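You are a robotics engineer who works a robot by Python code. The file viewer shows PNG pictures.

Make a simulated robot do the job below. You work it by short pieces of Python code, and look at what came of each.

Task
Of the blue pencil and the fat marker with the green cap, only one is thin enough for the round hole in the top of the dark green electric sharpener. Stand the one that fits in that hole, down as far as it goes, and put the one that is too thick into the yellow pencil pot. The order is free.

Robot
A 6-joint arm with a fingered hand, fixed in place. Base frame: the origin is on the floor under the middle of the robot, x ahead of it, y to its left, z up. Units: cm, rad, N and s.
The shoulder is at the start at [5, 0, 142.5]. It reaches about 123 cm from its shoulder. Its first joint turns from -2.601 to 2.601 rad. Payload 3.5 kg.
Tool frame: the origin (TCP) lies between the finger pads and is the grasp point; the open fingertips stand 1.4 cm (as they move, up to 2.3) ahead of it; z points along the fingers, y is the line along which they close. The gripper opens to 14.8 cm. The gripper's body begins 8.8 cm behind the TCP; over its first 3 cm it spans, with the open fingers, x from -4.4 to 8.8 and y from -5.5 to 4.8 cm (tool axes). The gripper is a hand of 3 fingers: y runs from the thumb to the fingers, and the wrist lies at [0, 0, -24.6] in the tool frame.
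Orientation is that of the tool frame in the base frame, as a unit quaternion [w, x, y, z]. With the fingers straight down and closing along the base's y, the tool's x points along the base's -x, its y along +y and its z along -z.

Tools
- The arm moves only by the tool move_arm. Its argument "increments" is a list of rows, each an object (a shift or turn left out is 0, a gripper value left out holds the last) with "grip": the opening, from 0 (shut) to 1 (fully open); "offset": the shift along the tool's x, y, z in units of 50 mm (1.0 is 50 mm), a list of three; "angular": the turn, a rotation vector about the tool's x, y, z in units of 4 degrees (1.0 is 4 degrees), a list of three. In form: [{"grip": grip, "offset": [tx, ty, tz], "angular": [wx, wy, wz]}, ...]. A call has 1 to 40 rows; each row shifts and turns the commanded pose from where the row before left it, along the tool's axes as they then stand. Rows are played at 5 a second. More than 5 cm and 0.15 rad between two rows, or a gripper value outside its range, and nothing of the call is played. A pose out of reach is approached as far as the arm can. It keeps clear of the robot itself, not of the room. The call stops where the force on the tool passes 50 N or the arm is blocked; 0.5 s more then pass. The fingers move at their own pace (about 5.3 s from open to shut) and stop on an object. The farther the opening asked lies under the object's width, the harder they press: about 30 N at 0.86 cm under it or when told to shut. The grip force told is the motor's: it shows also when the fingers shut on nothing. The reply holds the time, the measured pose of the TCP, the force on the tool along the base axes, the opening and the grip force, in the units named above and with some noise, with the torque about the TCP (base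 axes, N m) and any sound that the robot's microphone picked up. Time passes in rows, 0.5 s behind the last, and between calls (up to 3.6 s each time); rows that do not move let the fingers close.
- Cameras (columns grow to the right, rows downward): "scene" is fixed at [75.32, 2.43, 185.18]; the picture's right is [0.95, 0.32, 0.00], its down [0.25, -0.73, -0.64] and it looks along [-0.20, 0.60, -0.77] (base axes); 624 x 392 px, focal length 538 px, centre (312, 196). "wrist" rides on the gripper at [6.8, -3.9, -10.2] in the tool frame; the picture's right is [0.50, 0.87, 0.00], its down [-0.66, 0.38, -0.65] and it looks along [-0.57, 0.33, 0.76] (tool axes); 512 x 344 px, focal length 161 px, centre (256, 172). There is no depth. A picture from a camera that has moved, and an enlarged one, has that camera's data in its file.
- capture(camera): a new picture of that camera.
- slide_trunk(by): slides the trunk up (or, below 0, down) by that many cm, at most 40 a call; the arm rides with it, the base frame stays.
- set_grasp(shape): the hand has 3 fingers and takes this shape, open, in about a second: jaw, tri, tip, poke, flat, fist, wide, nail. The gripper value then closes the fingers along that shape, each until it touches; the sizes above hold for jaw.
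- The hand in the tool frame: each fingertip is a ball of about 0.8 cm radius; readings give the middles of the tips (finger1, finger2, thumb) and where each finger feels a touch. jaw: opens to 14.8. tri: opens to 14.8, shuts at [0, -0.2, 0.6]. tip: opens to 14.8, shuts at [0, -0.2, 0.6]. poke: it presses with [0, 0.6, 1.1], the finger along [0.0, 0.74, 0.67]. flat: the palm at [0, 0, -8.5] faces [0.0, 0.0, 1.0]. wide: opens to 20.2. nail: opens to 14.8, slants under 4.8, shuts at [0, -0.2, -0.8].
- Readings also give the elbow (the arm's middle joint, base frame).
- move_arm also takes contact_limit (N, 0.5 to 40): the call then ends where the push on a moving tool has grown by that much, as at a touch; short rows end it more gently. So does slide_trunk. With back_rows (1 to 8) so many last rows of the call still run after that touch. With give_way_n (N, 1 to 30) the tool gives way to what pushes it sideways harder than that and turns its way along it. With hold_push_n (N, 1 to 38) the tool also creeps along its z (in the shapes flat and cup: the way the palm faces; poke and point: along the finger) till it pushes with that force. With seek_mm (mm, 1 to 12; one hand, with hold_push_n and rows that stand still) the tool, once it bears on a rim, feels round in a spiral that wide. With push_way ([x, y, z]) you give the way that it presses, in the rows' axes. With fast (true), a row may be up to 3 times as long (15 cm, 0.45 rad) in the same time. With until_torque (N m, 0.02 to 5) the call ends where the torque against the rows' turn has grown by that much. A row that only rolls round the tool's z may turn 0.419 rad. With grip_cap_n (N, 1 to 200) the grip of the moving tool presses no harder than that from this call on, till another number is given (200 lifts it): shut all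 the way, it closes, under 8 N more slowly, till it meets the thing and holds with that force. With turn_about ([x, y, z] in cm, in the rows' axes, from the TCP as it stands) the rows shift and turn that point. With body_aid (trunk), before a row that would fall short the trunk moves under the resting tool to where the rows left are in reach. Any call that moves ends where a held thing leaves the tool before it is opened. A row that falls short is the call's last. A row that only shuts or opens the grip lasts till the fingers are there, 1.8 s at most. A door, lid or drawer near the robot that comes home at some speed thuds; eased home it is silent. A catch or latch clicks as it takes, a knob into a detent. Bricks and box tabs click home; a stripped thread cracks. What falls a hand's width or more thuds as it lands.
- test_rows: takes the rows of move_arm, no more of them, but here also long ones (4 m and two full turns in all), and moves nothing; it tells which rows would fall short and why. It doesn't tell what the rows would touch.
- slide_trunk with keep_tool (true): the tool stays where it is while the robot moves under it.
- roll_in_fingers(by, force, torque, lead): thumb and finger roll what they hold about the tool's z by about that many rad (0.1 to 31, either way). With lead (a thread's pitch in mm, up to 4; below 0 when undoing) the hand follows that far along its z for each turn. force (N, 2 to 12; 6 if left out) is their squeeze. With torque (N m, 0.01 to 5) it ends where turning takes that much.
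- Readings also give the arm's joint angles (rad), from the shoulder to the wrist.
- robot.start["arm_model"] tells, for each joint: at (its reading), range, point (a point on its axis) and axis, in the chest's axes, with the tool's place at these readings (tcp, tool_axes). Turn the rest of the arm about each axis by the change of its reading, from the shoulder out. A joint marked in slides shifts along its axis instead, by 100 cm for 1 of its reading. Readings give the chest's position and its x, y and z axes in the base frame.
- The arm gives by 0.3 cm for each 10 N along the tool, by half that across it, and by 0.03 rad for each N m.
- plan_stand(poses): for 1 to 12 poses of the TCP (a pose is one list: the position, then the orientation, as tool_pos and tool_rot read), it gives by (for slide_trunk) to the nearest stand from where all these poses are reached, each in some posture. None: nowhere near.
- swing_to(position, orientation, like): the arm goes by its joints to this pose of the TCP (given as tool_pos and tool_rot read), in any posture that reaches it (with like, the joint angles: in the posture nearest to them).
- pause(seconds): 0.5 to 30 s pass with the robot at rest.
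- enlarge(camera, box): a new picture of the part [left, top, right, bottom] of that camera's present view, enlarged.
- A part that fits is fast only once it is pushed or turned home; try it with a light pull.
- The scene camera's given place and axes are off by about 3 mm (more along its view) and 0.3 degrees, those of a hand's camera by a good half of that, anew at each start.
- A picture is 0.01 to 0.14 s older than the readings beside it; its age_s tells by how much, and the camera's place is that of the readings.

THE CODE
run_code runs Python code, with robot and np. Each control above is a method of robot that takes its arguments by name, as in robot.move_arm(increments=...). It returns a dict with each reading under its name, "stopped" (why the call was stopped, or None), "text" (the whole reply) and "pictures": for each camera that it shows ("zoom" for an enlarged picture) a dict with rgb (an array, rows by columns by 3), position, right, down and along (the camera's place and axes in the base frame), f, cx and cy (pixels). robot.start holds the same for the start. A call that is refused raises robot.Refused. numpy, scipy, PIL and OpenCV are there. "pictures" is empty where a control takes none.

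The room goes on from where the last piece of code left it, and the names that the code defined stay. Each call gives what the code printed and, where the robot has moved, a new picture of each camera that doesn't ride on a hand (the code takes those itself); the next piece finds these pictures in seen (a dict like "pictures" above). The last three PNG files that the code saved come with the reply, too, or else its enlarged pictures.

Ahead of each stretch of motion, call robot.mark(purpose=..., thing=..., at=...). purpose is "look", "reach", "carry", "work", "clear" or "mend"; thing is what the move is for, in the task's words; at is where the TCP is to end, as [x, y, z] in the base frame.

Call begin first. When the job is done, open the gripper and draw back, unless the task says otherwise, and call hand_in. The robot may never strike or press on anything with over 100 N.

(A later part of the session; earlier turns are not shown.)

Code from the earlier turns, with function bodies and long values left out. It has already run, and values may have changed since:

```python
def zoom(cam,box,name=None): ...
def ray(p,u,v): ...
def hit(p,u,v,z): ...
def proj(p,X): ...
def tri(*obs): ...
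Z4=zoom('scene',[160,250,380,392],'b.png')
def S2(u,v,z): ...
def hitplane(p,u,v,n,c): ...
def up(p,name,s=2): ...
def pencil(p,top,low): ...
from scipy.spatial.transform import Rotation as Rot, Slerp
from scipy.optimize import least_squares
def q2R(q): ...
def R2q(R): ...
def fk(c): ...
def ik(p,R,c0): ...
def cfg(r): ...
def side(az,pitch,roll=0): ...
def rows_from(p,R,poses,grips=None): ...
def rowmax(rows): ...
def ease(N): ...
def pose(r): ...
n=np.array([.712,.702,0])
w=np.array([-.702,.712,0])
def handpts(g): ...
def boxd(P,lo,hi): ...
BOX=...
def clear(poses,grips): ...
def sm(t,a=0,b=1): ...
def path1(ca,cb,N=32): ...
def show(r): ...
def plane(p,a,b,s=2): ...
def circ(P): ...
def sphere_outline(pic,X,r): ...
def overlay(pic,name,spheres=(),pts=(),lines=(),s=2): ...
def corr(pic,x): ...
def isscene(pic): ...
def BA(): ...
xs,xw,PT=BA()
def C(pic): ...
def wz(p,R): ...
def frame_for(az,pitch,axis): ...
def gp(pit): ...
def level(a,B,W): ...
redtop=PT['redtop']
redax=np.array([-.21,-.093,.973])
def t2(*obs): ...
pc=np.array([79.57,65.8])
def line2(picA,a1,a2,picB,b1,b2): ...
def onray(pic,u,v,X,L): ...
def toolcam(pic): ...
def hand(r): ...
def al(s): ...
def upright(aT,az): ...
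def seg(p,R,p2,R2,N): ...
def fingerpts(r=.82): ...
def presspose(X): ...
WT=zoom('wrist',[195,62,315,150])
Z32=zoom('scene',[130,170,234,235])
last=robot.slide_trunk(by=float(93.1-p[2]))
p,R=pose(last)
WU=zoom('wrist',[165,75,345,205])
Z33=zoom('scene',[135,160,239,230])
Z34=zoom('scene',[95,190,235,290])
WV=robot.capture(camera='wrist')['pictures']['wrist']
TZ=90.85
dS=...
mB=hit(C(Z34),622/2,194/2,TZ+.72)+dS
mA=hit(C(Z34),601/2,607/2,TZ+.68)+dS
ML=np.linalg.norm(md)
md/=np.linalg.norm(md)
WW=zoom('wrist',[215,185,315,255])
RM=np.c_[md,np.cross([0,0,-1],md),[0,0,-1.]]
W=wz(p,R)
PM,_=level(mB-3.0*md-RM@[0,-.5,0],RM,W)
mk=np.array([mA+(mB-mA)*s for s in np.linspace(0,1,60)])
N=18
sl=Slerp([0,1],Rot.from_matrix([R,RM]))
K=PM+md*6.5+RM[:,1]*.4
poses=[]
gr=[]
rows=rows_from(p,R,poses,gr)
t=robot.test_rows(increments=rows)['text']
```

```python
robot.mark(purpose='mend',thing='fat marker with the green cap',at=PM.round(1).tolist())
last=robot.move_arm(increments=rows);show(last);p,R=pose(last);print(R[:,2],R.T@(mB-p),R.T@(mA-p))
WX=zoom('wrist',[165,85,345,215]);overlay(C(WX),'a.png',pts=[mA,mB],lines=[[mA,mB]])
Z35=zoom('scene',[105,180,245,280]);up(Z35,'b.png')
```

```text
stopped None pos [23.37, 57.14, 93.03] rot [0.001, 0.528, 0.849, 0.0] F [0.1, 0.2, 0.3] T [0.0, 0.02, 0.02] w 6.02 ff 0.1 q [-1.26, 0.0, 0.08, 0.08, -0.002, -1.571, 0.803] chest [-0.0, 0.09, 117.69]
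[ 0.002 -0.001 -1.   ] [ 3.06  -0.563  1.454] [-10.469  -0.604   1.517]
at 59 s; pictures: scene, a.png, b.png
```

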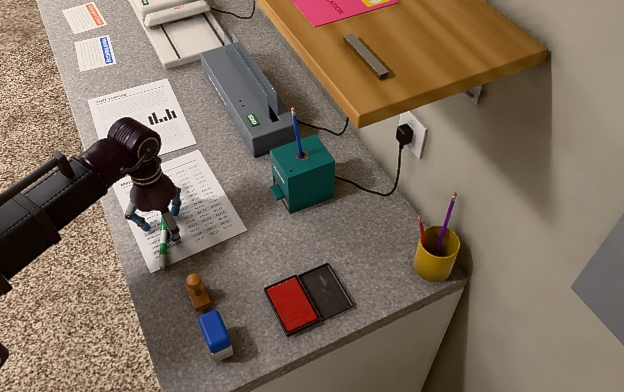

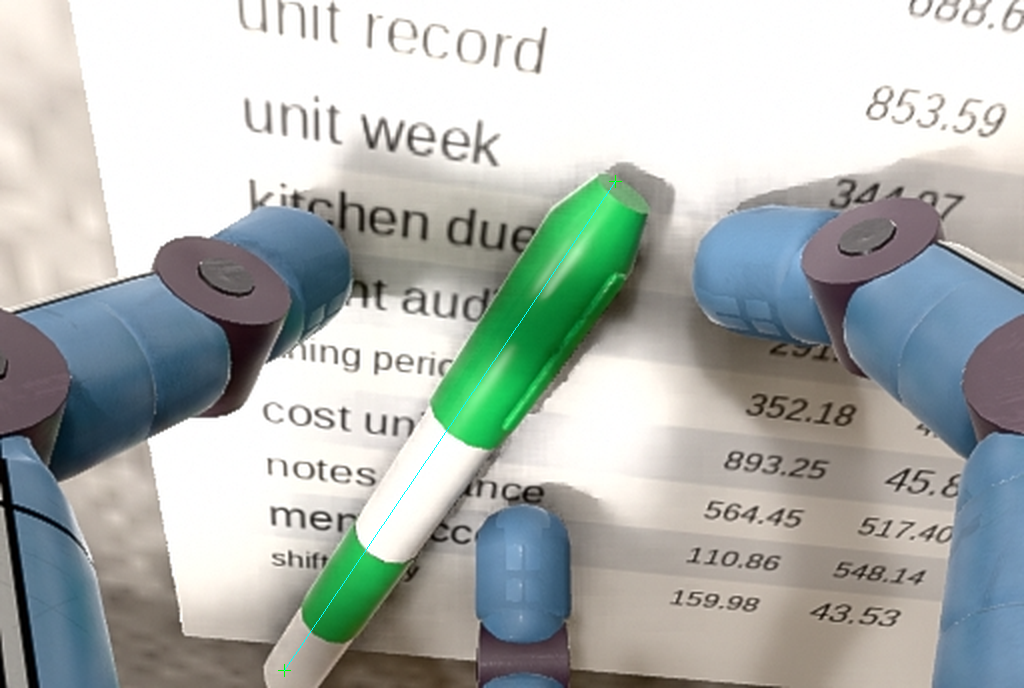

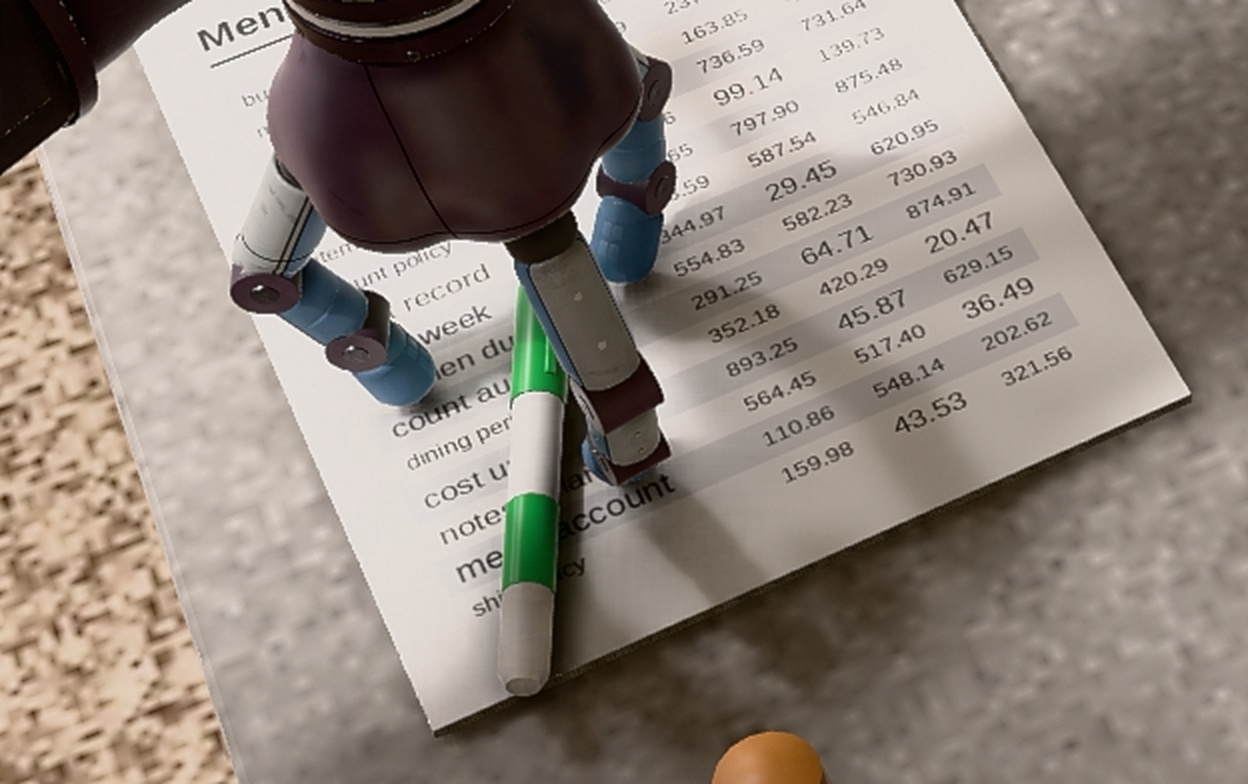

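```python
robot.mark(purpose='reach',thing='fat marker with the green cap',at=(p-[0,0,.72]).round(1).tolist())
last=robot.slide_trunk(by=-0.72,contact_limit=2.5);show(last);hand(last);p,R=pose(last);print(R[:,2],R.T@(mB-p),R.T@(mA-p))
WY=zoom('wrist',[165,85,345,215]);up(WY,'a.png')
Z36=zoom('scene',[110,195,214,265]);up(Z36,'b.png')
```

```text
stopped the force on the tool changed by as much as was asked; the commanded pose is now the measured one pos [23.39, 57.12, 92.85] rot [0.001, 0.528, 0.849, 0.001] F [0.0, 0.5, 4.0] T [0.05, -0.03, 0.02] w 6.12 ff 0.2 q [-1.26, 0.0, 0.08, 0.08, -0.003, -1.571, 0.805] chest [-0.06, -0.08, 117.43]
t 60.4 stop the force on the tool changed by as much as was asked; the commanded pose is now the measured one pos [23.39, 57.12, 92.85] w 6.12 ff 0.2 tips [[3.31, 1.99, 0.57], [-3.3, 1.91, 0.62], [0.02, -3.9, 0.72]] touch [[3.26, 1.83, 1.53], [-3.34, 1.78, 1.49], None] F [0.0, 0.5, 4.0]
[ 0.003  0.001 -1.   ] [ 3.086 -0.574  1.276] [-10.444  -0.615   1.325]
at 60 s; pictures: scene, a.png, b.png
```

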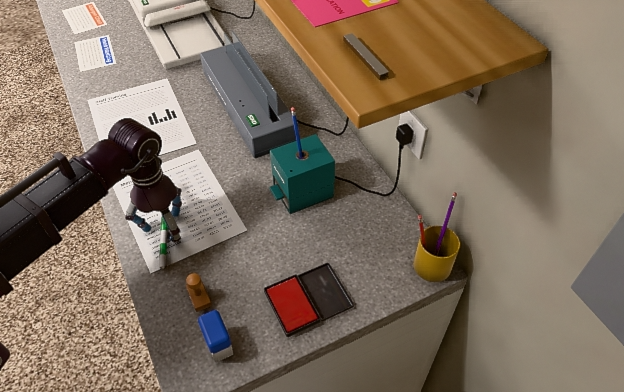

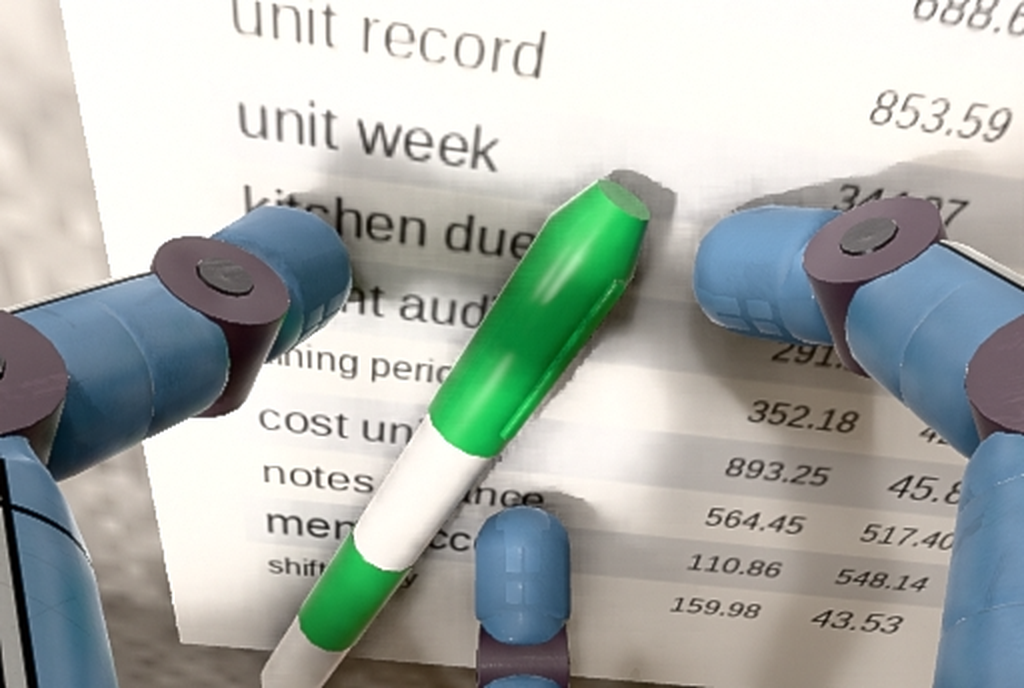

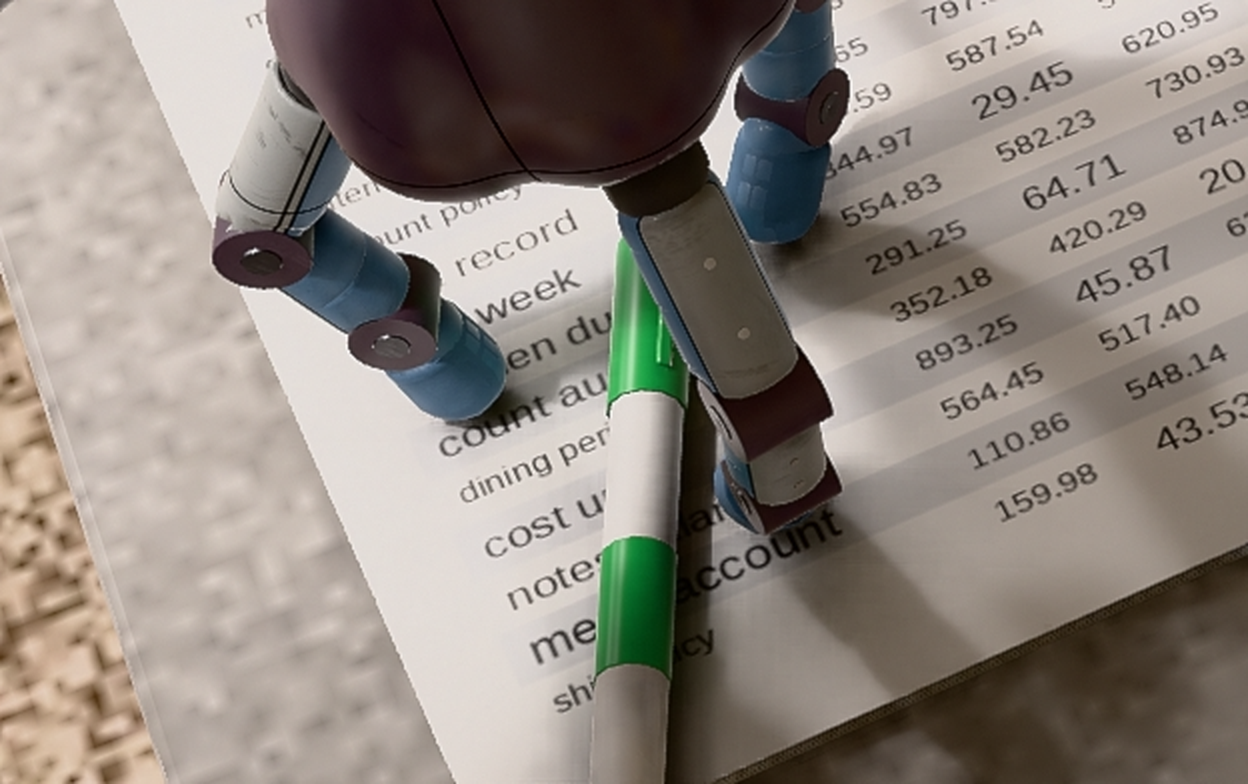

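```python
try:
    last=robot.slide_trunk(by=0.13);hand(last)
except robot.Refused as e: print('refused',e)
else:
    last=robot.move_arm(increments=[{'grip':0.0},{},{},{},{},{}],grip_cap_n=5);hand(last);p,R=pose(last)
WZ=zoom('wrist',[165,85,345,215]);up(WZ,'a.png')
Z37=zoom('scene',[105,195,235,280]);up(Z37,'b.png')
```

```text
t 61.3 stop None pos [23.43, 57.16, 93.02] w 6.13 ff 0.0 tips [[3.37, 1.94, 0.61], [-3.3, 1.91, 0.62], [0.02, -3.9, 0.72]] touch None F [-0.4, 0.0, 0.0]
t 65.2 stop None pos [23.45, 57.13, 93.03] w 1.71 ff 4.7 tips [[0.53, 0.75, 0.43], [-1.11, 0.65, 0.24], [0.04, -2.0, 0.63]] touch [[0.53, 0.11, 0.69], [-0.99, -0.03, 0.65], [-0.01, -1.39, 0.68]] F [-0.03, 0.21, 0.61]
at 65 s; pictures: scene, a.png, b.png
```

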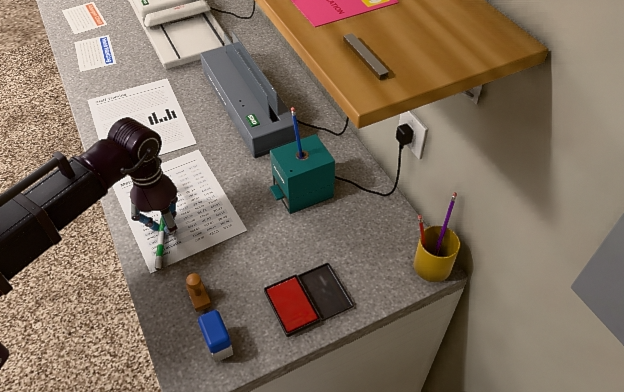

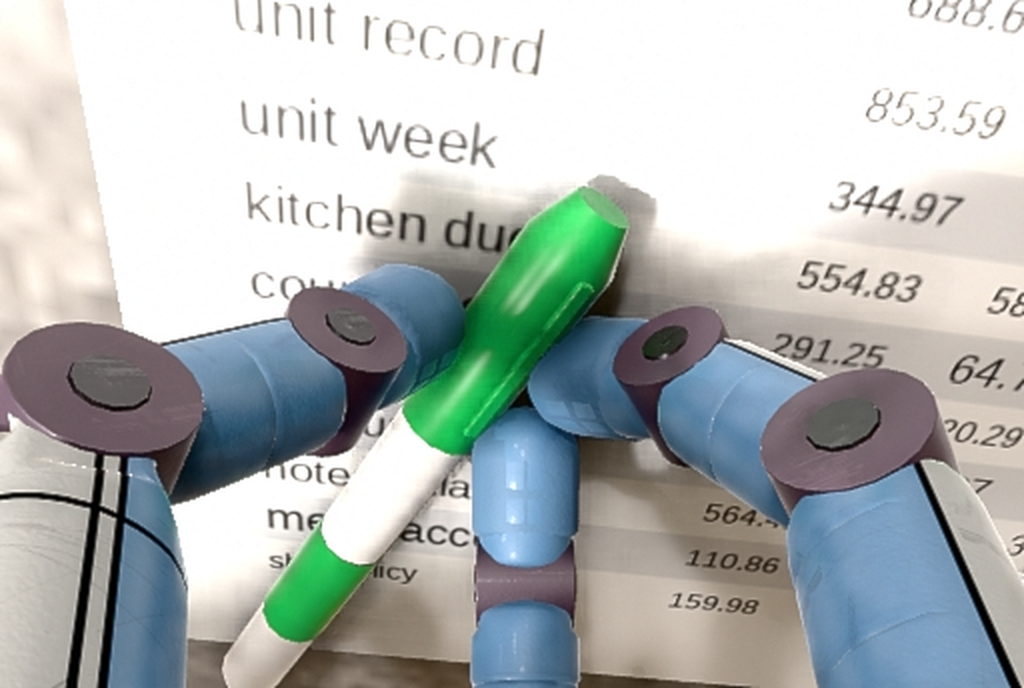

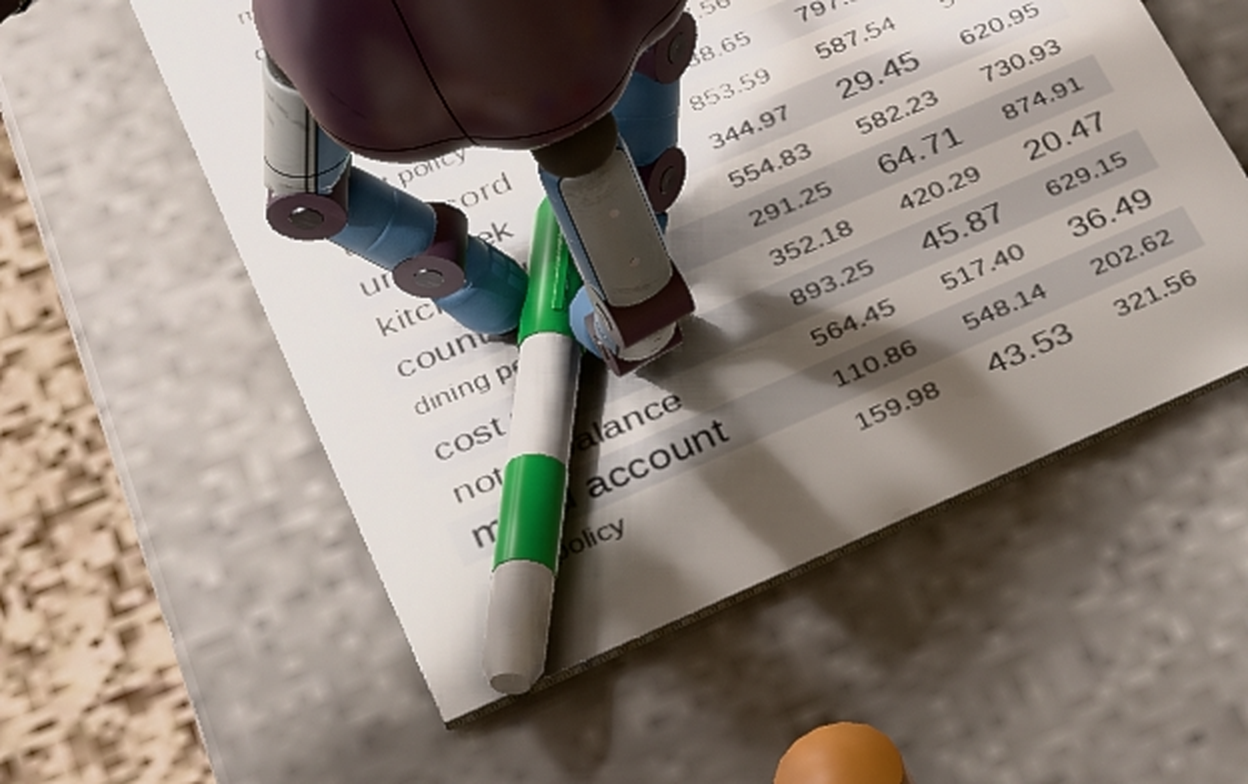

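```python
robot.mark(purpose='carry',thing='fat marker with the green cap',at=(p+[0,0,2]).round(1).tolist())
last=robot.slide_trunk(by=2.0,contact_limit=10);hand(last);p,R=pose(last);print(R[:,2])
WZ2=zoom('wrist',[165,85,345,215]);up(WZ2,'a.png')
Z38=zoom('scene',[105,195,235,280]);up(Z38,'b.png')
```

```text
t 67.1 stop None pos [23.48, 57.18, 95.11] w 1.71 ff 4.2 tips [[0.53, 0.75, 0.43], [-1.16, 0.6, 0.31], [0.04, -2.0, 0.63]] touch [[0.52, 0.13, 0.56], [-0.87, 0.1, 0.69], [0.04, -1.39, 0.62]] F [0.8, 0.8, 0.1]
[ 0.002 -0.001 -1.   ]
at 67 s; pictures: scene, a.png, b.png
```

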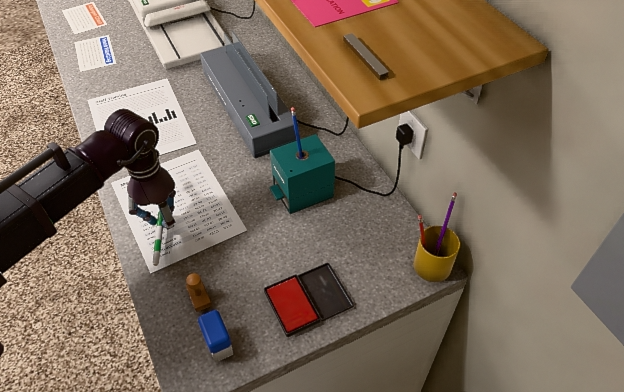

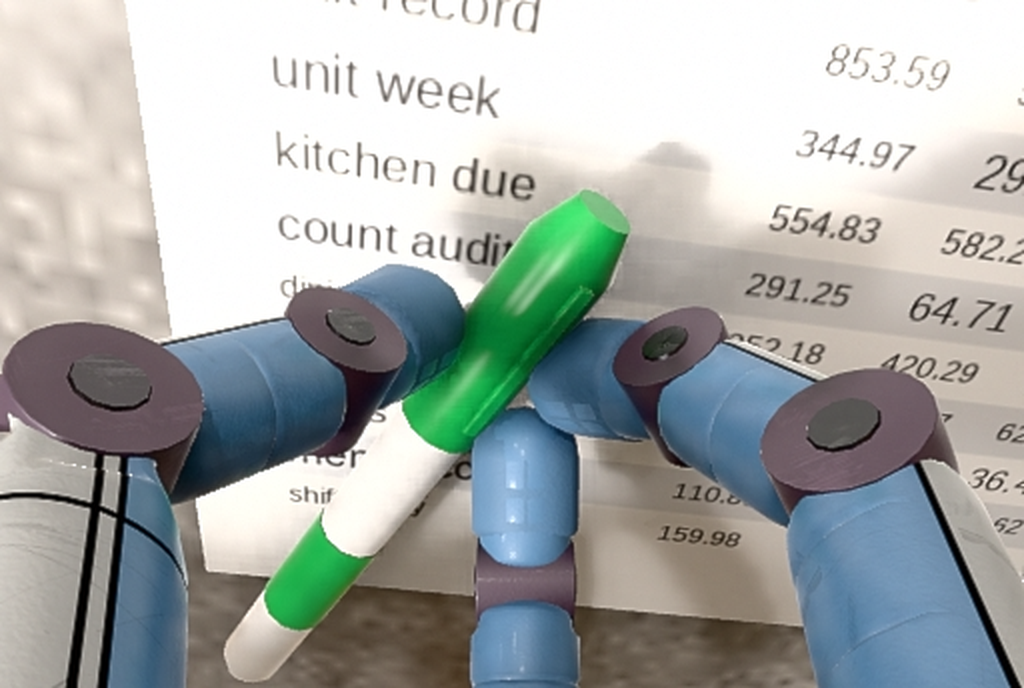

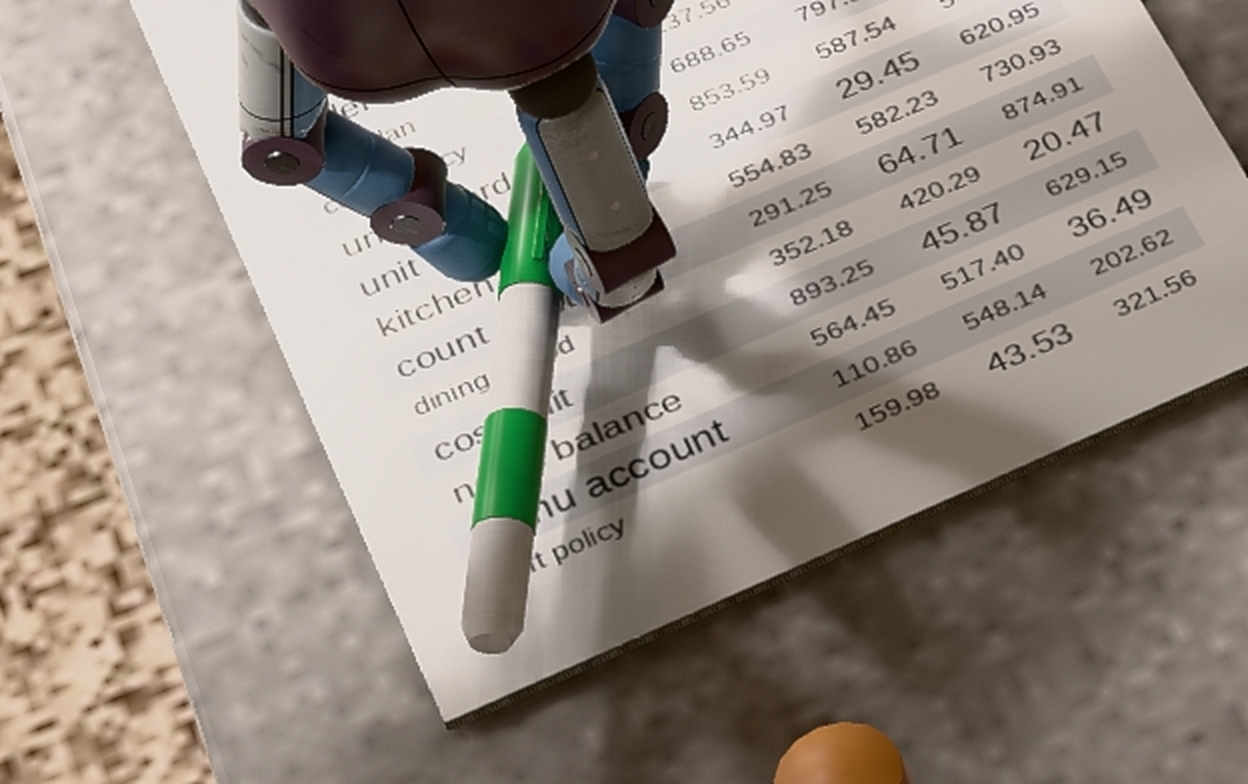

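```python
tc=toolcam(WZ2);gM=np.array([0,-.65,.75])
o,d1=ray(tc,602/2,211/2);_,d2=ray(tc,248/2,665/2)
def f(s):
    A=o+d1*s[0];B=o+d2*s[1];u=(A-B)/np.linalg.norm(A-B);return np.r_[np.linalg.norm(A-B)-13.5,np.cross(gM-A,u)]
s=least_squares(f,[12,20]);capT=o+d1*s.x[0];botT=o+d2*s.x[1];aM=(capT-botT)/13.5;aM/=np.linalg.norm(aM);print(capT,botT,aM,s.fun)
X,e=t2((WZ2,248,665),(Z38,492,643));print(R.T@(X-p),e)
pur=np.array([PT['purtop']+(np.array([79.66,66.95,91.5])-PT['purtop'])*s for s in np.linspace(0,1,50)])
red=np.array([redtop-redax*s for s in np.linspace(0,17.6,50)])
rimP=np.array([[pc[0]+3.66*np.cos(t),pc[1]+3.66*np.sin(t),z] for t in np.linspace(0,6.283,90) for z in (99.9,99,98,97,96)])
def dmin(A,B): return np.linalg.norm(A[:,None]-B[None],axis=2).min()
def place(laz,haz,up_):
    e=side(laz,0)[:,2];B=np.r_[pc,91.5]+e*.7;u=np.r_[pc,100]+e*2.6-B;u/=np.linalg.norm(u)
    B_=Rot.from_rotvec(np.cross([0,0,1],u)/np.hypot(*u[:2])*np.arccos(u[2])).as_matrix()@upright(aM,haz)
    return B+u*up_-B_@botT,B_
for laz,haz,u_ in [(-25,78,.3),(-25,78,.8),(-25,78,1.3),(-15,80,.5),(-15,80,1),(-35,72,1)]:
    a_,B=place(laz,haz,u_);mkp=np.array([a_+B@(botT+aM*s) for s in np.linspace(0,13.5,40)])
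    print(laz,haz,u_,a_,'wz',wz(a_,B).round(1),'rim',[round(dmin(fingerpts(r)@B.T+a_,rimP)-1.0,2).item() for r in (1.3,2,2.8)],'red',[round(dmin(fingerpts(r)@B.T+a_,red)-1.3,2).item() for r in (2,2.8)],'mk',round(dmin(mkp,red)-1.05,2),round(dmin(mkp,pur)-1.05,2),clear([(a_,B)],[.27])['counter'],ik(a_,B,[-.5,104,.2,1.5,-.9,.2]))
```

```text
[ 2.975 -0.545  0.595] [-10.486  -1.233   1.371] [ 0.997  0.051 -0.058] [ 0.    -0.002 -0.016 -0.047]
[-10.613  -1.249   1.651] [0.164, 0.164]
-25 78 0.3 [ 82.863  63.617 101.948] wz 102.1 rim [-0.11, -0.18, 0.12] red [1.6, 0.9] mk 0.71 0.57 7.4 [ -0.497 102.119   0.195   1.561  -0.871   0.169]
-25 78 0.8 [ 82.961  63.571 102.436] wz 102.6 rim [0.23, 0.11, 0.19] red [1.77, 1.07] mk 0.9 0.75 7.9 [ -0.496 102.607   0.195   1.561  -0.872   0.169]
-25 78 1.3 [ 83.06   63.525 102.924] wz 103.1 rim [0.59, 0.45, 0.35] red [1.95, 1.23] mk 1.1 0.93 8.4 [ -0.495 103.095   0.195   1.561  -0.873   0.169]
-15 80 0.5 [ 83.12   64.125 102.163] wz 103.1 rim [0.01, -0.08, 0.18] red [1.71, 1.0] mk 0.85 0.55 7.7 [ -0.494 103.071   0.201   1.524  -0.913   0.197]
-15 80 1 [ 83.225  64.097 102.651] wz 103.6 rim [0.34, 0.24, 0.23] red [1.87, 1.17] mk 1.05 0.71 8.2 [ -0.493 103.559   0.201   1.524  -0.914   0.197]
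-35 72 1 [ 82.625  63.019 102.623] wz 102.4 rim [0.39, 0.24, 0.22] red [1.51, 0.8] mk 0.91 0.92 8.0 [ -0.514 102.433   0.183   1.582  -0.748   0.151]
at 67 s; pictures: none, as the robot has not moved
```

```python
PF,RF=place(-25,78,1.3);W=wz(p,R);PH,_=level(PF,RF,W)
BOX['counter']=([46,-14.5,0],[110,200,91.2]);BOX['sharp']=([77.5,16,90],[94.5,26,103]);BOX['pencil']=([85.5,19.5,100],[89,21.5,117]);BOX['stamps']=([54,-9,90],[62,9,100])
N=36;sl=Slerp([0,1],Rot.from_matrix([R,RF]));K1=p+np.array([14,0,0]);K2=PH-side(52,0)[:,2]*22;poses=[]
for t in np.arange(1,N+1)/N:
    s=sm(t,.03,1);poses.append(level((1-s)**3*p+3*s*(1-s)**2*K1+3*s*s*(1-s)*K2+s**3*PH,sl(sm(t,0,.78)).as_matrix(),W))
c=cfg(last);mT=np.array([botT+aM*s for s in np.linspace(0,13.5,30)])
for a_,B in poses[1::2]:
    c=ik(a_,B,c);m=mT@B.T+a_
    print(m[0].round(1),'n,w',round(m[15]@n),round(m[15]@w),{k:round(boxd(m,*BOX[k])-.7,1).item() for k in('counter','stamps','sharp')},'red',round(dmin(m,red)-1.1,1),c[[0,2,3,4,5]].round(2))
rows=rows_from(p,R,poses);t=robot.test_rows(increments=rows)['text'];print(clear(poses,[.15]*N),rowmax(rows),t)
```

```text
[27.  47.2 93.5] n,w 55 21 {'counter': 1.6, 'stamps': 5.2, 'sharp': 19.5} red 51.6 [-1.25  0.08  0.01 -1.55  0.8 ]
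[27.5 47.3 92.9] n,w 55 21 {'counter': 1.0, 'stamps': 4.8, 'sharp': 18.8} red 51.3 [-1.23  0.07  0.04 -1.5   0.8 ]
[28.6 47.3 92.2] n,w 56 20 {'counter': 0.3, 'stamps': 3.9, 'sharp': 17.6} red 50.3 [-1.18  0.06  0.1  -1.41  0.79]
[30.4 47.5 91.8] n,w 58 18 {'counter': -0.1, 'stamps': 2.8, 'sharp': 15.9} red 48.3 [-1.11  0.06  0.18 -1.31  0.76]
[33.  47.8 91.8] n,w 60 16 {'counter': -0.1, 'stamps': 1.2, 'sharp': 13.7} red 44.8 [-1.02  0.05  0.3  -1.21  0.7 ]
[36.3 48.2 92.5] n,w 63 13 {'counter': 0.6, 'stamps': -0.7, 'sharp': 11.1} red 40.2 [-0.92  0.04  0.45 -1.12  0.62]
[40.4 48.7 94. ] n,w 66 10 {'counter': 2.1, 'stamps': 0.3, 'sharp': 8.6} red 34.8 [-0.81  0.04  0.63 -1.05  0.51]
[45.2 49.6 96.2] n,w 70 6 {'counter': 4.3, 'stamps': 4.3, 'sharp': 9.7} red 29.2 [-0.7   0.05  0.83 -1.01  0.41]
[50.4 50.7 98.9] n,w 74 2 {'counter': 7.0, 'stamps': 8.7, 'sharp': 13.6} red 23.8 [-0.61  0.06  1.02 -0.99  0.33]
[ 55.8  52.1 101.9] n,w 78 -2 {'counter': 10.0, 'stamps': 13.7, 'sharp': 17.3} red 19.1 [-0.54  0.08  1.19 -0.97  0.27]
[ 61.1  53.7 104.7] n,w 83 -5 {'counter': 12.8, 'stamps': 19.1, 'sharp': 20.0} red 14.8 [-0.5   0.09  1.34 -0.95  0.23]
[ 66.1  55.7 107.1] n,w 87 -8 {'counter': 15.2, 'stamps': 24.5, 'sharp': 22.4} red 10.4 [-0.48  0.11  1.46 -0.93  0.2 ]
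[ 70.5  57.8 108.8] n,w 91 -10 {'counter': 16.9, 'stamps': 29.4, 'sharp': 24.3} red 6.2 [-0.47  0.14  1.53 -0.91  0.18]
[ 74.1  59.9 109.4] n,w 95 -11 {'counter': 17.5, 'stamps': 33.4, 'sharp': 25.5} red 2.9 [-0.47  0.15  1.56 -0.9   0.17]
[ 77.   61.8 109.4] n,w 99 -11 {'counter': 17.5, 'stamps': 36.7, 'sharp': 26.3} red 1.8 [-0.48  0.17  1.56 -0.89  0.17]
[ 78.9  63.6 109.4] n,w 101 -12 {'counter': 17.5, 'stamps': 39.3, 'sharp': 26.9} red 3.0 [-0.48  0.18  1.56 -0.88  0.17]
[ 80.1  64.9 109.4] n,w 103 -11 {'counter': 17.5, 'stamps': 41.0, 'sharp': 27.3} red 4.3 [-0.49  0.19  1.56 -0.88  0.17]
[ 80.5  65.4 109.4] n,w 104 -11 {'counter': 17.5, 'stamps': 41.6, 'sharp': 27.4} red 4.8 [-0.49  0.2   1.56 -0.87  0.17]
{'counter': np.float64(2.4), 'wall': np.float64(2.5), 'shelf': np.float64(11.4), 'stamps': np.float64(1.4), 'sharp': np.float64(8.2), 'binder': np.float64(14.0), 'pencil': np.float64(16.7)} (np.float64(3.3933968080128936), np.float64(0.09211384566838375)) every row is in reach
fingertips at the last pose, as now bent (base frame): [[83.8, 63.7, 119.9], [83.4, 63.6, 118.3], [81.2, 64.4, 119.8]]
at 67 s; pictures: scene
```

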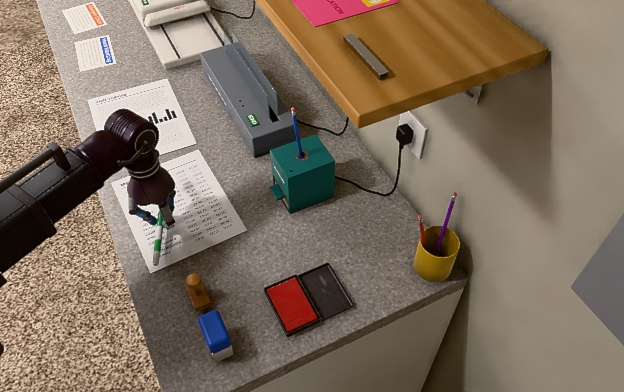

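```python
def carry(p,R):
    W=wz(p,R);PH,_=level(PF,RF,W);sl=Slerp([0,1],Rot.from_matrix([R,RF]));K1=p+np.array([16,7,0]);K2=PH-side(50,0)[:,2]*20;poses=[]
    for t in np.arange(1,N+1)/N:
        s=sm(t,0,1);poses.append(level((1-s)**3*p+3*s*(1-s)**2*K1+3*s*s*(1-s)*K2+s**3*PH,sl(sm(t,0,.75)).as_matrix(),W))
    cl={k:round(min(boxd(mT@B.T+a_,*BOX[k]) for a_,B in poses)-.7,1).item() for k in('counter','stamps','sharp')};cl['red']=round(min(dmin(mT@B.T+a_,red) for a_,B in poses)-1.1,1).item()
    return poses,cl
poses,cl=carry(p+[0,0,3.5],R);hc=clear(poses,[.15]*N);print(cl,hc)
if min(cl.values())>2.5 and min(hc.values())>2:
    robot.mark(purpose='carry',thing='fat marker with the green cap',at=poses[-1][0].round(1).tolist())
    last=robot.slide_trunk(by=3.5,contact_limit=10);hand(last);p,R=pose(last)
    WZ3=zoom('wrist',[165,85,345,215]);up(WZ3,'a.png')
    def greens(pic):
        a=pic['rgb'].astype(int);return (a[...,1]>a[...,0]+50)&(a[...,1]>a[...,2]+40)
    iou=(greens(WZ3)&greens(WZ2)).sum()/(greens(WZ3)|greens(WZ2)).sum();print('iou',iou)
    poses,cl=carry(p,R);rows=rows_from(p,R,poses);t=robot.test_rows(increments=rows)['text']
    if last['stopped'] is None and iou>.8 and t.startswith('every'):
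        last=robot.move_arm(increments=rows);hand(last);p,R=pose(last)
        WZ4=zoom('wrist',[140,85,360,245]);overlay(C(WZ4),'b.png',pts=[p+R@botT,p+R@capT,redtop,PT['purtop']])
        Z39=zoom('scene',[370,150,540,300]);up(Z39,'c.png')
```

```text
{'counter': 3.3, 'stamps': 0.7, 'sharp': 6.5, 'red': 3.7} {'counter': np.float64(5.9), 'wall': np.float64(2.5), 'shelf': np.float64(7.8), 'stamps': np.float64(5.2), 'sharp': np.float64(5.6), 'binder': np.float64(13.9), 'pencil': np.float64(13.0)}
at 67 s; pictures: none, as the robot has not moved
```

```python
for uv,z in [((108,170),91),((150,155),91),((79,100),92.5),((101,85),97.5),((161,309),91),((210,289),91),((115,190),97),((165,168),97)]:
    X=hit(C(Z4),*uv,z);print(X.round(1),round(X@n,1),round(X@w,1))
def carry(p,R,k1=(16,7),e=.75,s0=0):
    W=wz(p,R);PH,_=level(PF,RF,W);sl=Slerp([0,1],Rot.from_matrix([R,RF]));K1=p+np.array([*k1,0]);K2=PH-side(50,0)[:,2]*17;poses=[]
    for t in np.arange(1,N+1)/N:
        s=sm(t,s0,1);poses.append(level((1-s)**3*p+3*s*(1-s)**2*K1+3*s*s*(1-s)*K2+s**3*PH,sl(sm(t,0,e)).as_matrix(),W))
    cl={k:round(min(boxd(mT@B.T+a_,*BOX[k]) for a_,B in poses)-.7,1).item() for k in('counter','stamps','sharp')};cl['red']=round(min(dmin(mT@B.T+a_,red) for a_,B in poses)-1.1,1).item()
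    return poses,cl
for k1 in [(16,7),(16,11),(20,12)]:
    for e,s0 in [(.75,0),(.65,.08)]:
        poses,cl=carry(p+[0,0,3.5],R,k1,e,s0);print(k1,e,cl,{k:float(v) for k,v in clear(poses,[.15]*N).items()})
```

```text
[38.5 41.5 91. ] 56.5 2.5
[40.7 43.5 91. ] 59.5 2.3
[34.7 45.1 92.5] 56.4 7.8
[37.7 44.3 97.5] 58.0 5.1
[46.2 33.5 91. ] 56.4 -8.6
[48.7 35.8 91. ] 59.8 -8.7
[41.9 37.9 97. ] 56.4 -2.4
[44.3 40.3 97. ] 59.8 -2.4
(16, 7) 0.75 {'counter': 3.3, 'stamps': 0.8, 'sharp': 6.1, 'red': 3.6} {'counter': 5.9, 'wall': 2.5, 'shelf': 7.8, 'stamps': 5.4, 'sharp': 5.1, 'binder': 13.9, 'pencil': 12.4}
(16, 7) 0.65 {'counter': 3.3, 'stamps': 4.0, 'sharp': 8.4, 'red': 3.6} {'counter': 5.9, 'wall': 2.5, 'shelf': 7.8, 'stamps': 6.9, 'sharp': 8.9, 'binder': 14.7, 'pencil': 13.0}
(16, 11) 0.75 {'counter': 3.3, 'stamps': 2.3, 'sharp': 4.9, 'red': 3.5} {'counter': 5.9, 'wall': 2.5, 'shelf': 7.8, 'stamps': 6.6, 'sharp': 4.0, 'binder': 13.4, 'pencil': 10.7}
(16, 11) 0.65 {'counter': 3.3, 'stamps': 5.2, 'sharp': 6.8, 'red': 3.6} {'counter': 5.9, 'wall': 2.5, 'shelf': 7.8, 'stamps': 7.7, 'sharp': 7.7, 'binder': 14.7, 'pencil': 11.2}
(20, 12) 0.75 {'counter': 3.3, 'stamps': 2.1, 'sharp': 3.7, 'red': 3.6} {'counter': 5.9, 'wall': 2.5, 'shelf': 7.8, 'stamps': 6.8, 'sharp': 3.3, 'binder': 13.0, 'pencil': 10.0}
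(20, 12) 0.65 {'counter': 3.3, 'stamps': 5.0, 'sharp': 6.3, 'red': 3.6} {'counter': 5.9, 'wall': 2.5, 'shelf': 7.8, 'stamps': 7.4, 'sharp': 6.8, 'binder': 14.7, 'pencil': 10.6}
at 67 s; pictures: none, as the robot has not moved
```

```python
def greens(pic):
    a=pic['rgb'].astype(int);return (a[...,1]>a[...,0]+50)&(a[...,1]>a[...,2]+40)
poses,cl=carry(p+[0,0,3.5],R,(16,11),.65,.08)
robot.mark(purpose='carry',thing='fat marker with the green cap',at=poses[-1][0].round(1).tolist())
last=robot.slide_trunk(by=3.5,contact_limit=10);hand(last);p,R=pose(last)
WZ3=zoom('wrist',[165,85,345,215]);up(WZ3,'a.png')
iou=(greens(WZ3)&greens(WZ2)).sum()/(greens(WZ3)|greens(WZ2)).sum();print('iou',iou)
poses,cl=carry(p,R,(16,11),.65,.08);rows=rows_from(p,R,poses);t=robot.test_rows(increments=rows)['text'];print(cl,rowmax(rows))
if last['stopped'] is None and iou>.8 and t.startswith('every'):
    last=robot.move_arm(increments=rows);hand(last);p,R=pose(last)
    WZ4=zoom('wrist',[140,85,360,245]);overlay(C(WZ4),'b.png',pts=[p+R@botT,p+R@capT,redtop,PT['purtop']])
    Z39=zoom('scene',[370,150,540,300]);up(Z39,'c.png')
```

```text
t 69.8 stop None pos [23.3, 57.12, 98.61] w 1.7 ff 5.1 tips [[0.53, 0.75, 0.43], [-1.16, 0.6, 0.31], [0.04, -2.0, 0.63]] touch [[0.46, 0.09, 0.68], [-0.97, 0.06, 0.61], [-0.01, -1.4, 0.78]] F [0.7, -1.1, -0.4]
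iou 0.9724919093851133
{'counter': 3.3, 'stamps': 5.3, 'sharp': 6.8, 'red': 3.6} (np.float64(3.6004246130359636), np.float64(0.11060250846215111))
t 77.3 stop None pos [83.15, 63.45, 122.95] w 1.7 ff 4.4 tips [[0.53, 0.75, 0.43], [-1.16, 0.6, 0.31], [0.04, -2.0, 0.63]] touch [[0.46, 0.09, 0.65], [-0.97, -0.04, 0.62], [0.03, -1.41, 0.63]] F [0.8, 0.0, -0.7]
at 77 s; pictures: scene, a.png, b.png, c.png
```

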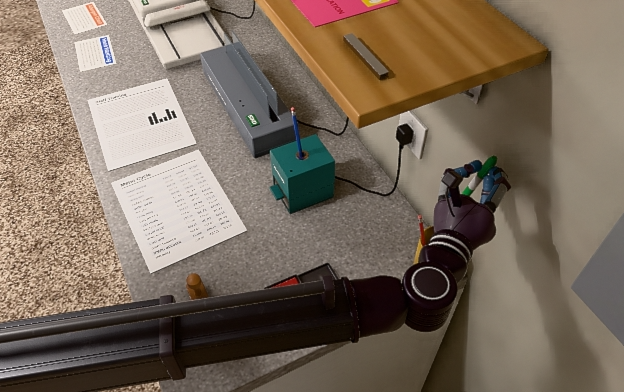

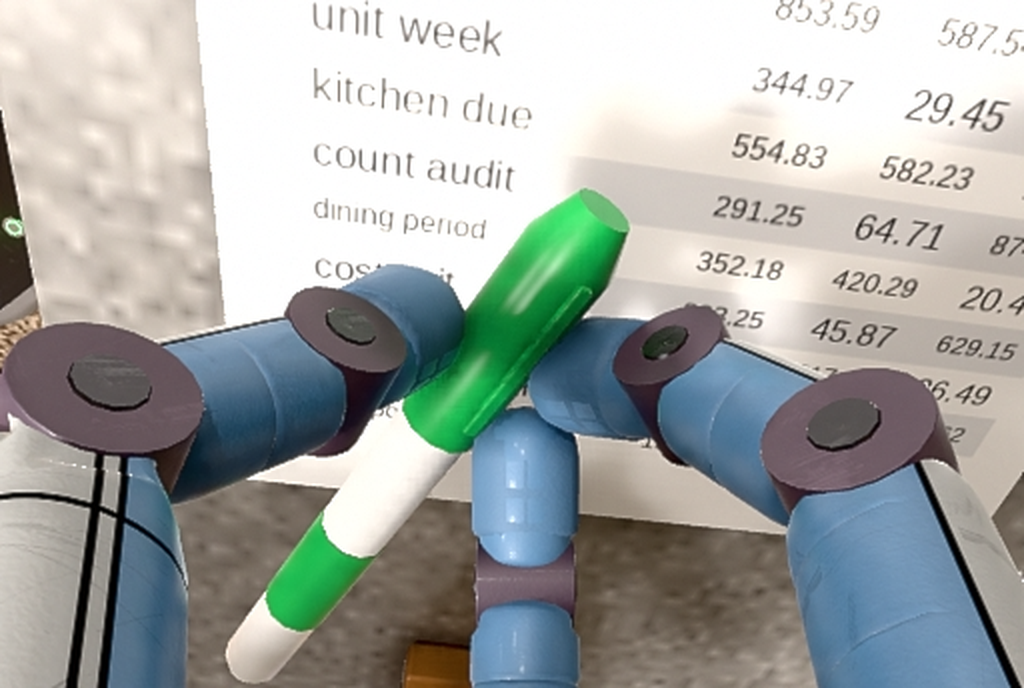

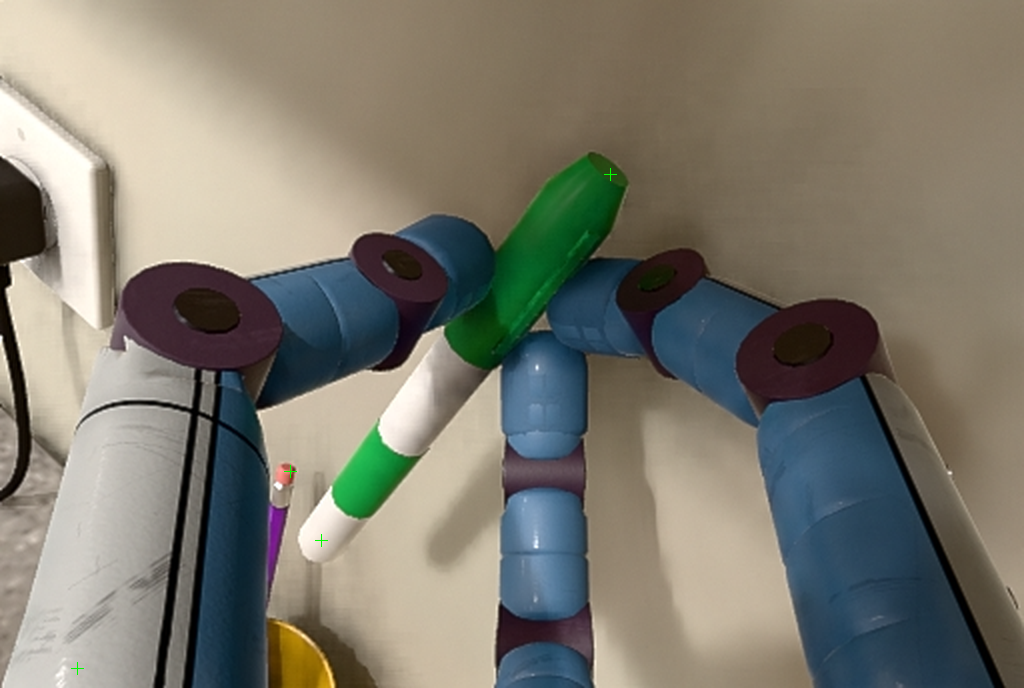

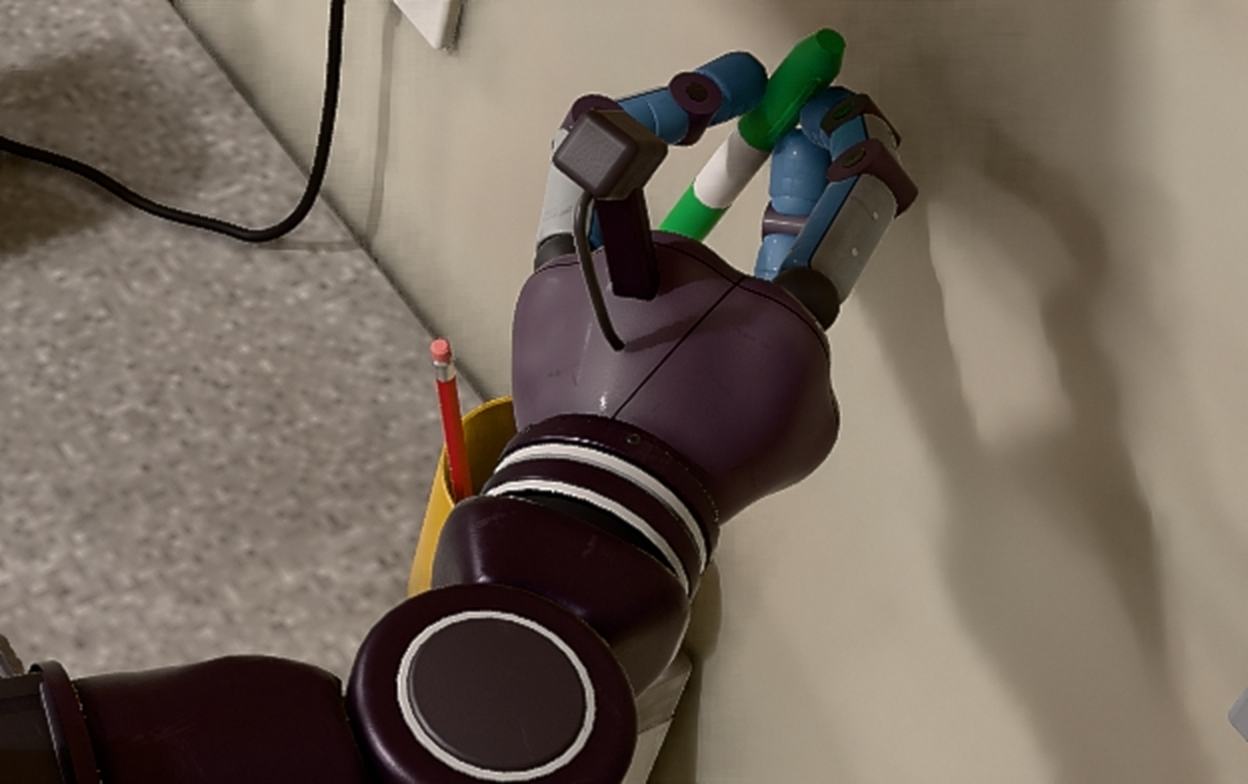

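```python
print(p+R@botT,[round(dmin(fingerpts(2)@R.T+p-[0,0,d],red)-1.3,1).item() for d in range(8,21,3)])
robot.mark(purpose='carry',thing='fat marker with the green cap',at=PF.round(1).tolist())
last=robot.slide_trunk(by=float(104.6-p[2]),contact_limit=3);hand(last);p,R=pose(last);print(p+R@botT)
WZ5=zoom('wrist',[130,70,360,245]);overlay(C(WZ5),'a.png',pts=[p+R@botT,p+R@capT,redtop,PT['purtop']],lines=[[np.array([pc[0]+3.77*np.cos(t),pc[1]+3.77*np.sin(t),100]) for t in np.linspace(0,6.283,60)]])
Z40=zoom('scene',[380,185,520,295]);up(Z40,'b.png')
```

```text
[ 80.575  65.308 112.788] [6.8, 4.4, 2.8, 2.4, 2.1]
t 89.6 stop None pos [83.08, 63.36, 104.52] w 1.63 ff 4.7 tips [[0.53, 0.75, 0.43], [-0.98, 0.73, 0.23], [0.02, -1.87, 0.64]] touch [[0.51, 0.19, 0.66], [-0.79, 0.11, 0.53], [0.01, -1.37, 0.73]] F [-0.2, -0.7, -0.1]
[80.528 65.22  94.353]
at 90 s; pictures: scene, a.png, b.png
```

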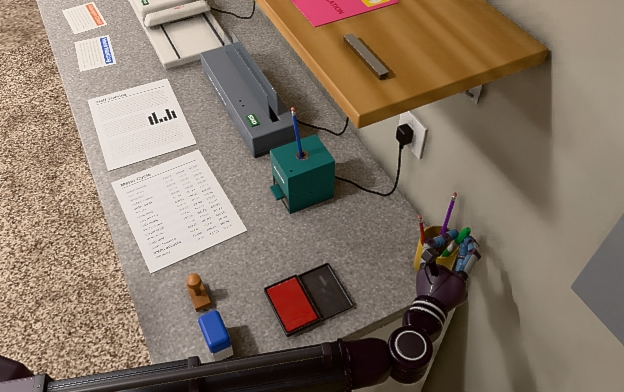

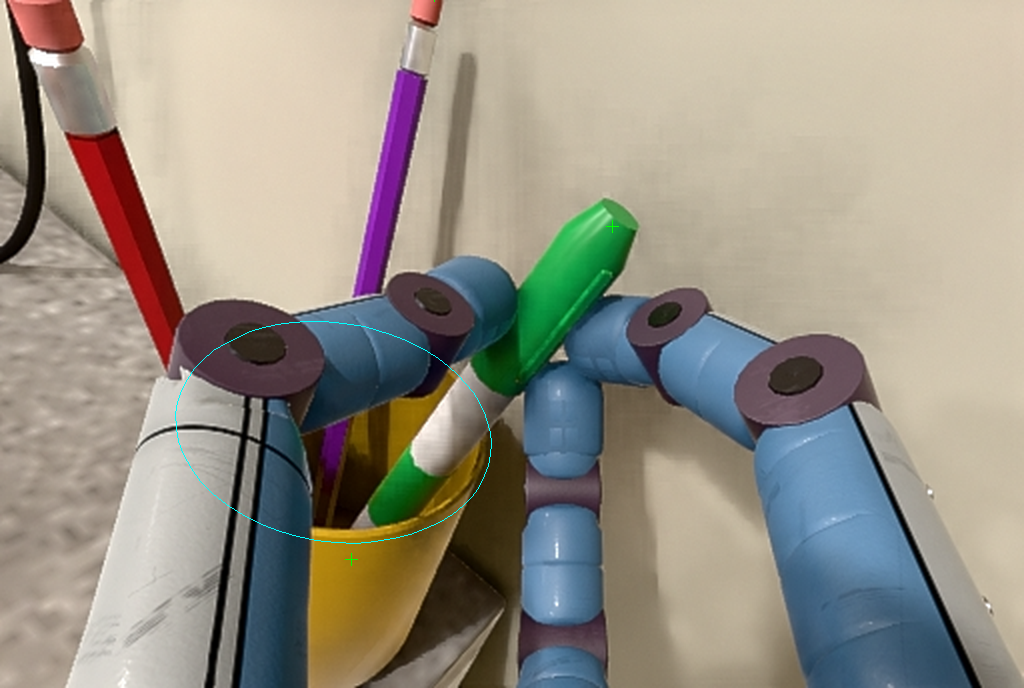

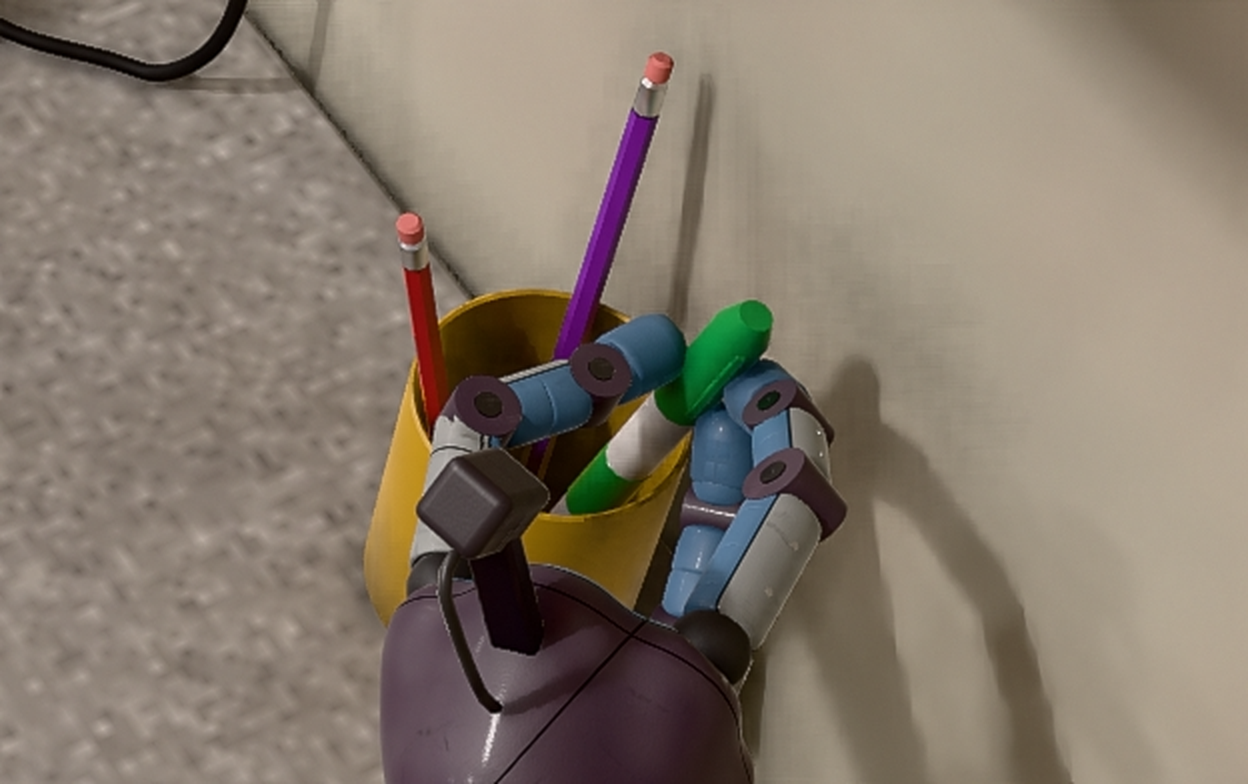

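```python
last=robot.slide_trunk(by=-1.5,contact_limit=2.5);hand(last);p,R=pose(last);print(p+R@botT,[round(dmin(fingerpts(r)@R.T+p,rimP)-1.0,2).item() for r in (1.3,2,3)])
robot.mark(purpose='clear',thing='fat marker with the green cap',at=p.round(1).tolist())
last=robot.move_arm(increments=[{'grip':.16},{'grip':.21},{'grip':.26},{'grip':.3}]);hand(last);p,R=pose(last);print([l for l in last['text'].split('\n') if 'sound' in l])
WZ6=zoom('wrist',[130,70,360,245]);up(WZ6,'a.png')
Z41=zoom('scene',[380,185,520,295]);up(Z41,'b.png')
```

```text
t 91.1 stop None pos [83.07, 63.48, 103.12] w 1.63 ff 4.6 tips [[0.53, 0.75, 0.43], [-0.98, 0.73, 0.23], [0.02, -1.87, 0.64]] touch [[0.46, 0.23, 0.62], None, [-0.12, -1.37, 0.68]] F [-0.9, -0.1, -0.1]
[80.517 65.357 92.956] [0.73, 0.58, 0.46]
t 93.2 stop None pos [83.1, 63.47, 103.12] w 4.29 ff 0.1 tips [[2.62, 1.51, 0.59], [-2.63, 1.46, 0.55], [0.02, -2.93, 0.58]] touch None F [-0.15, 0.17, 0.12]
[]
at 93 s; pictures: scene, a.png, b.png
```

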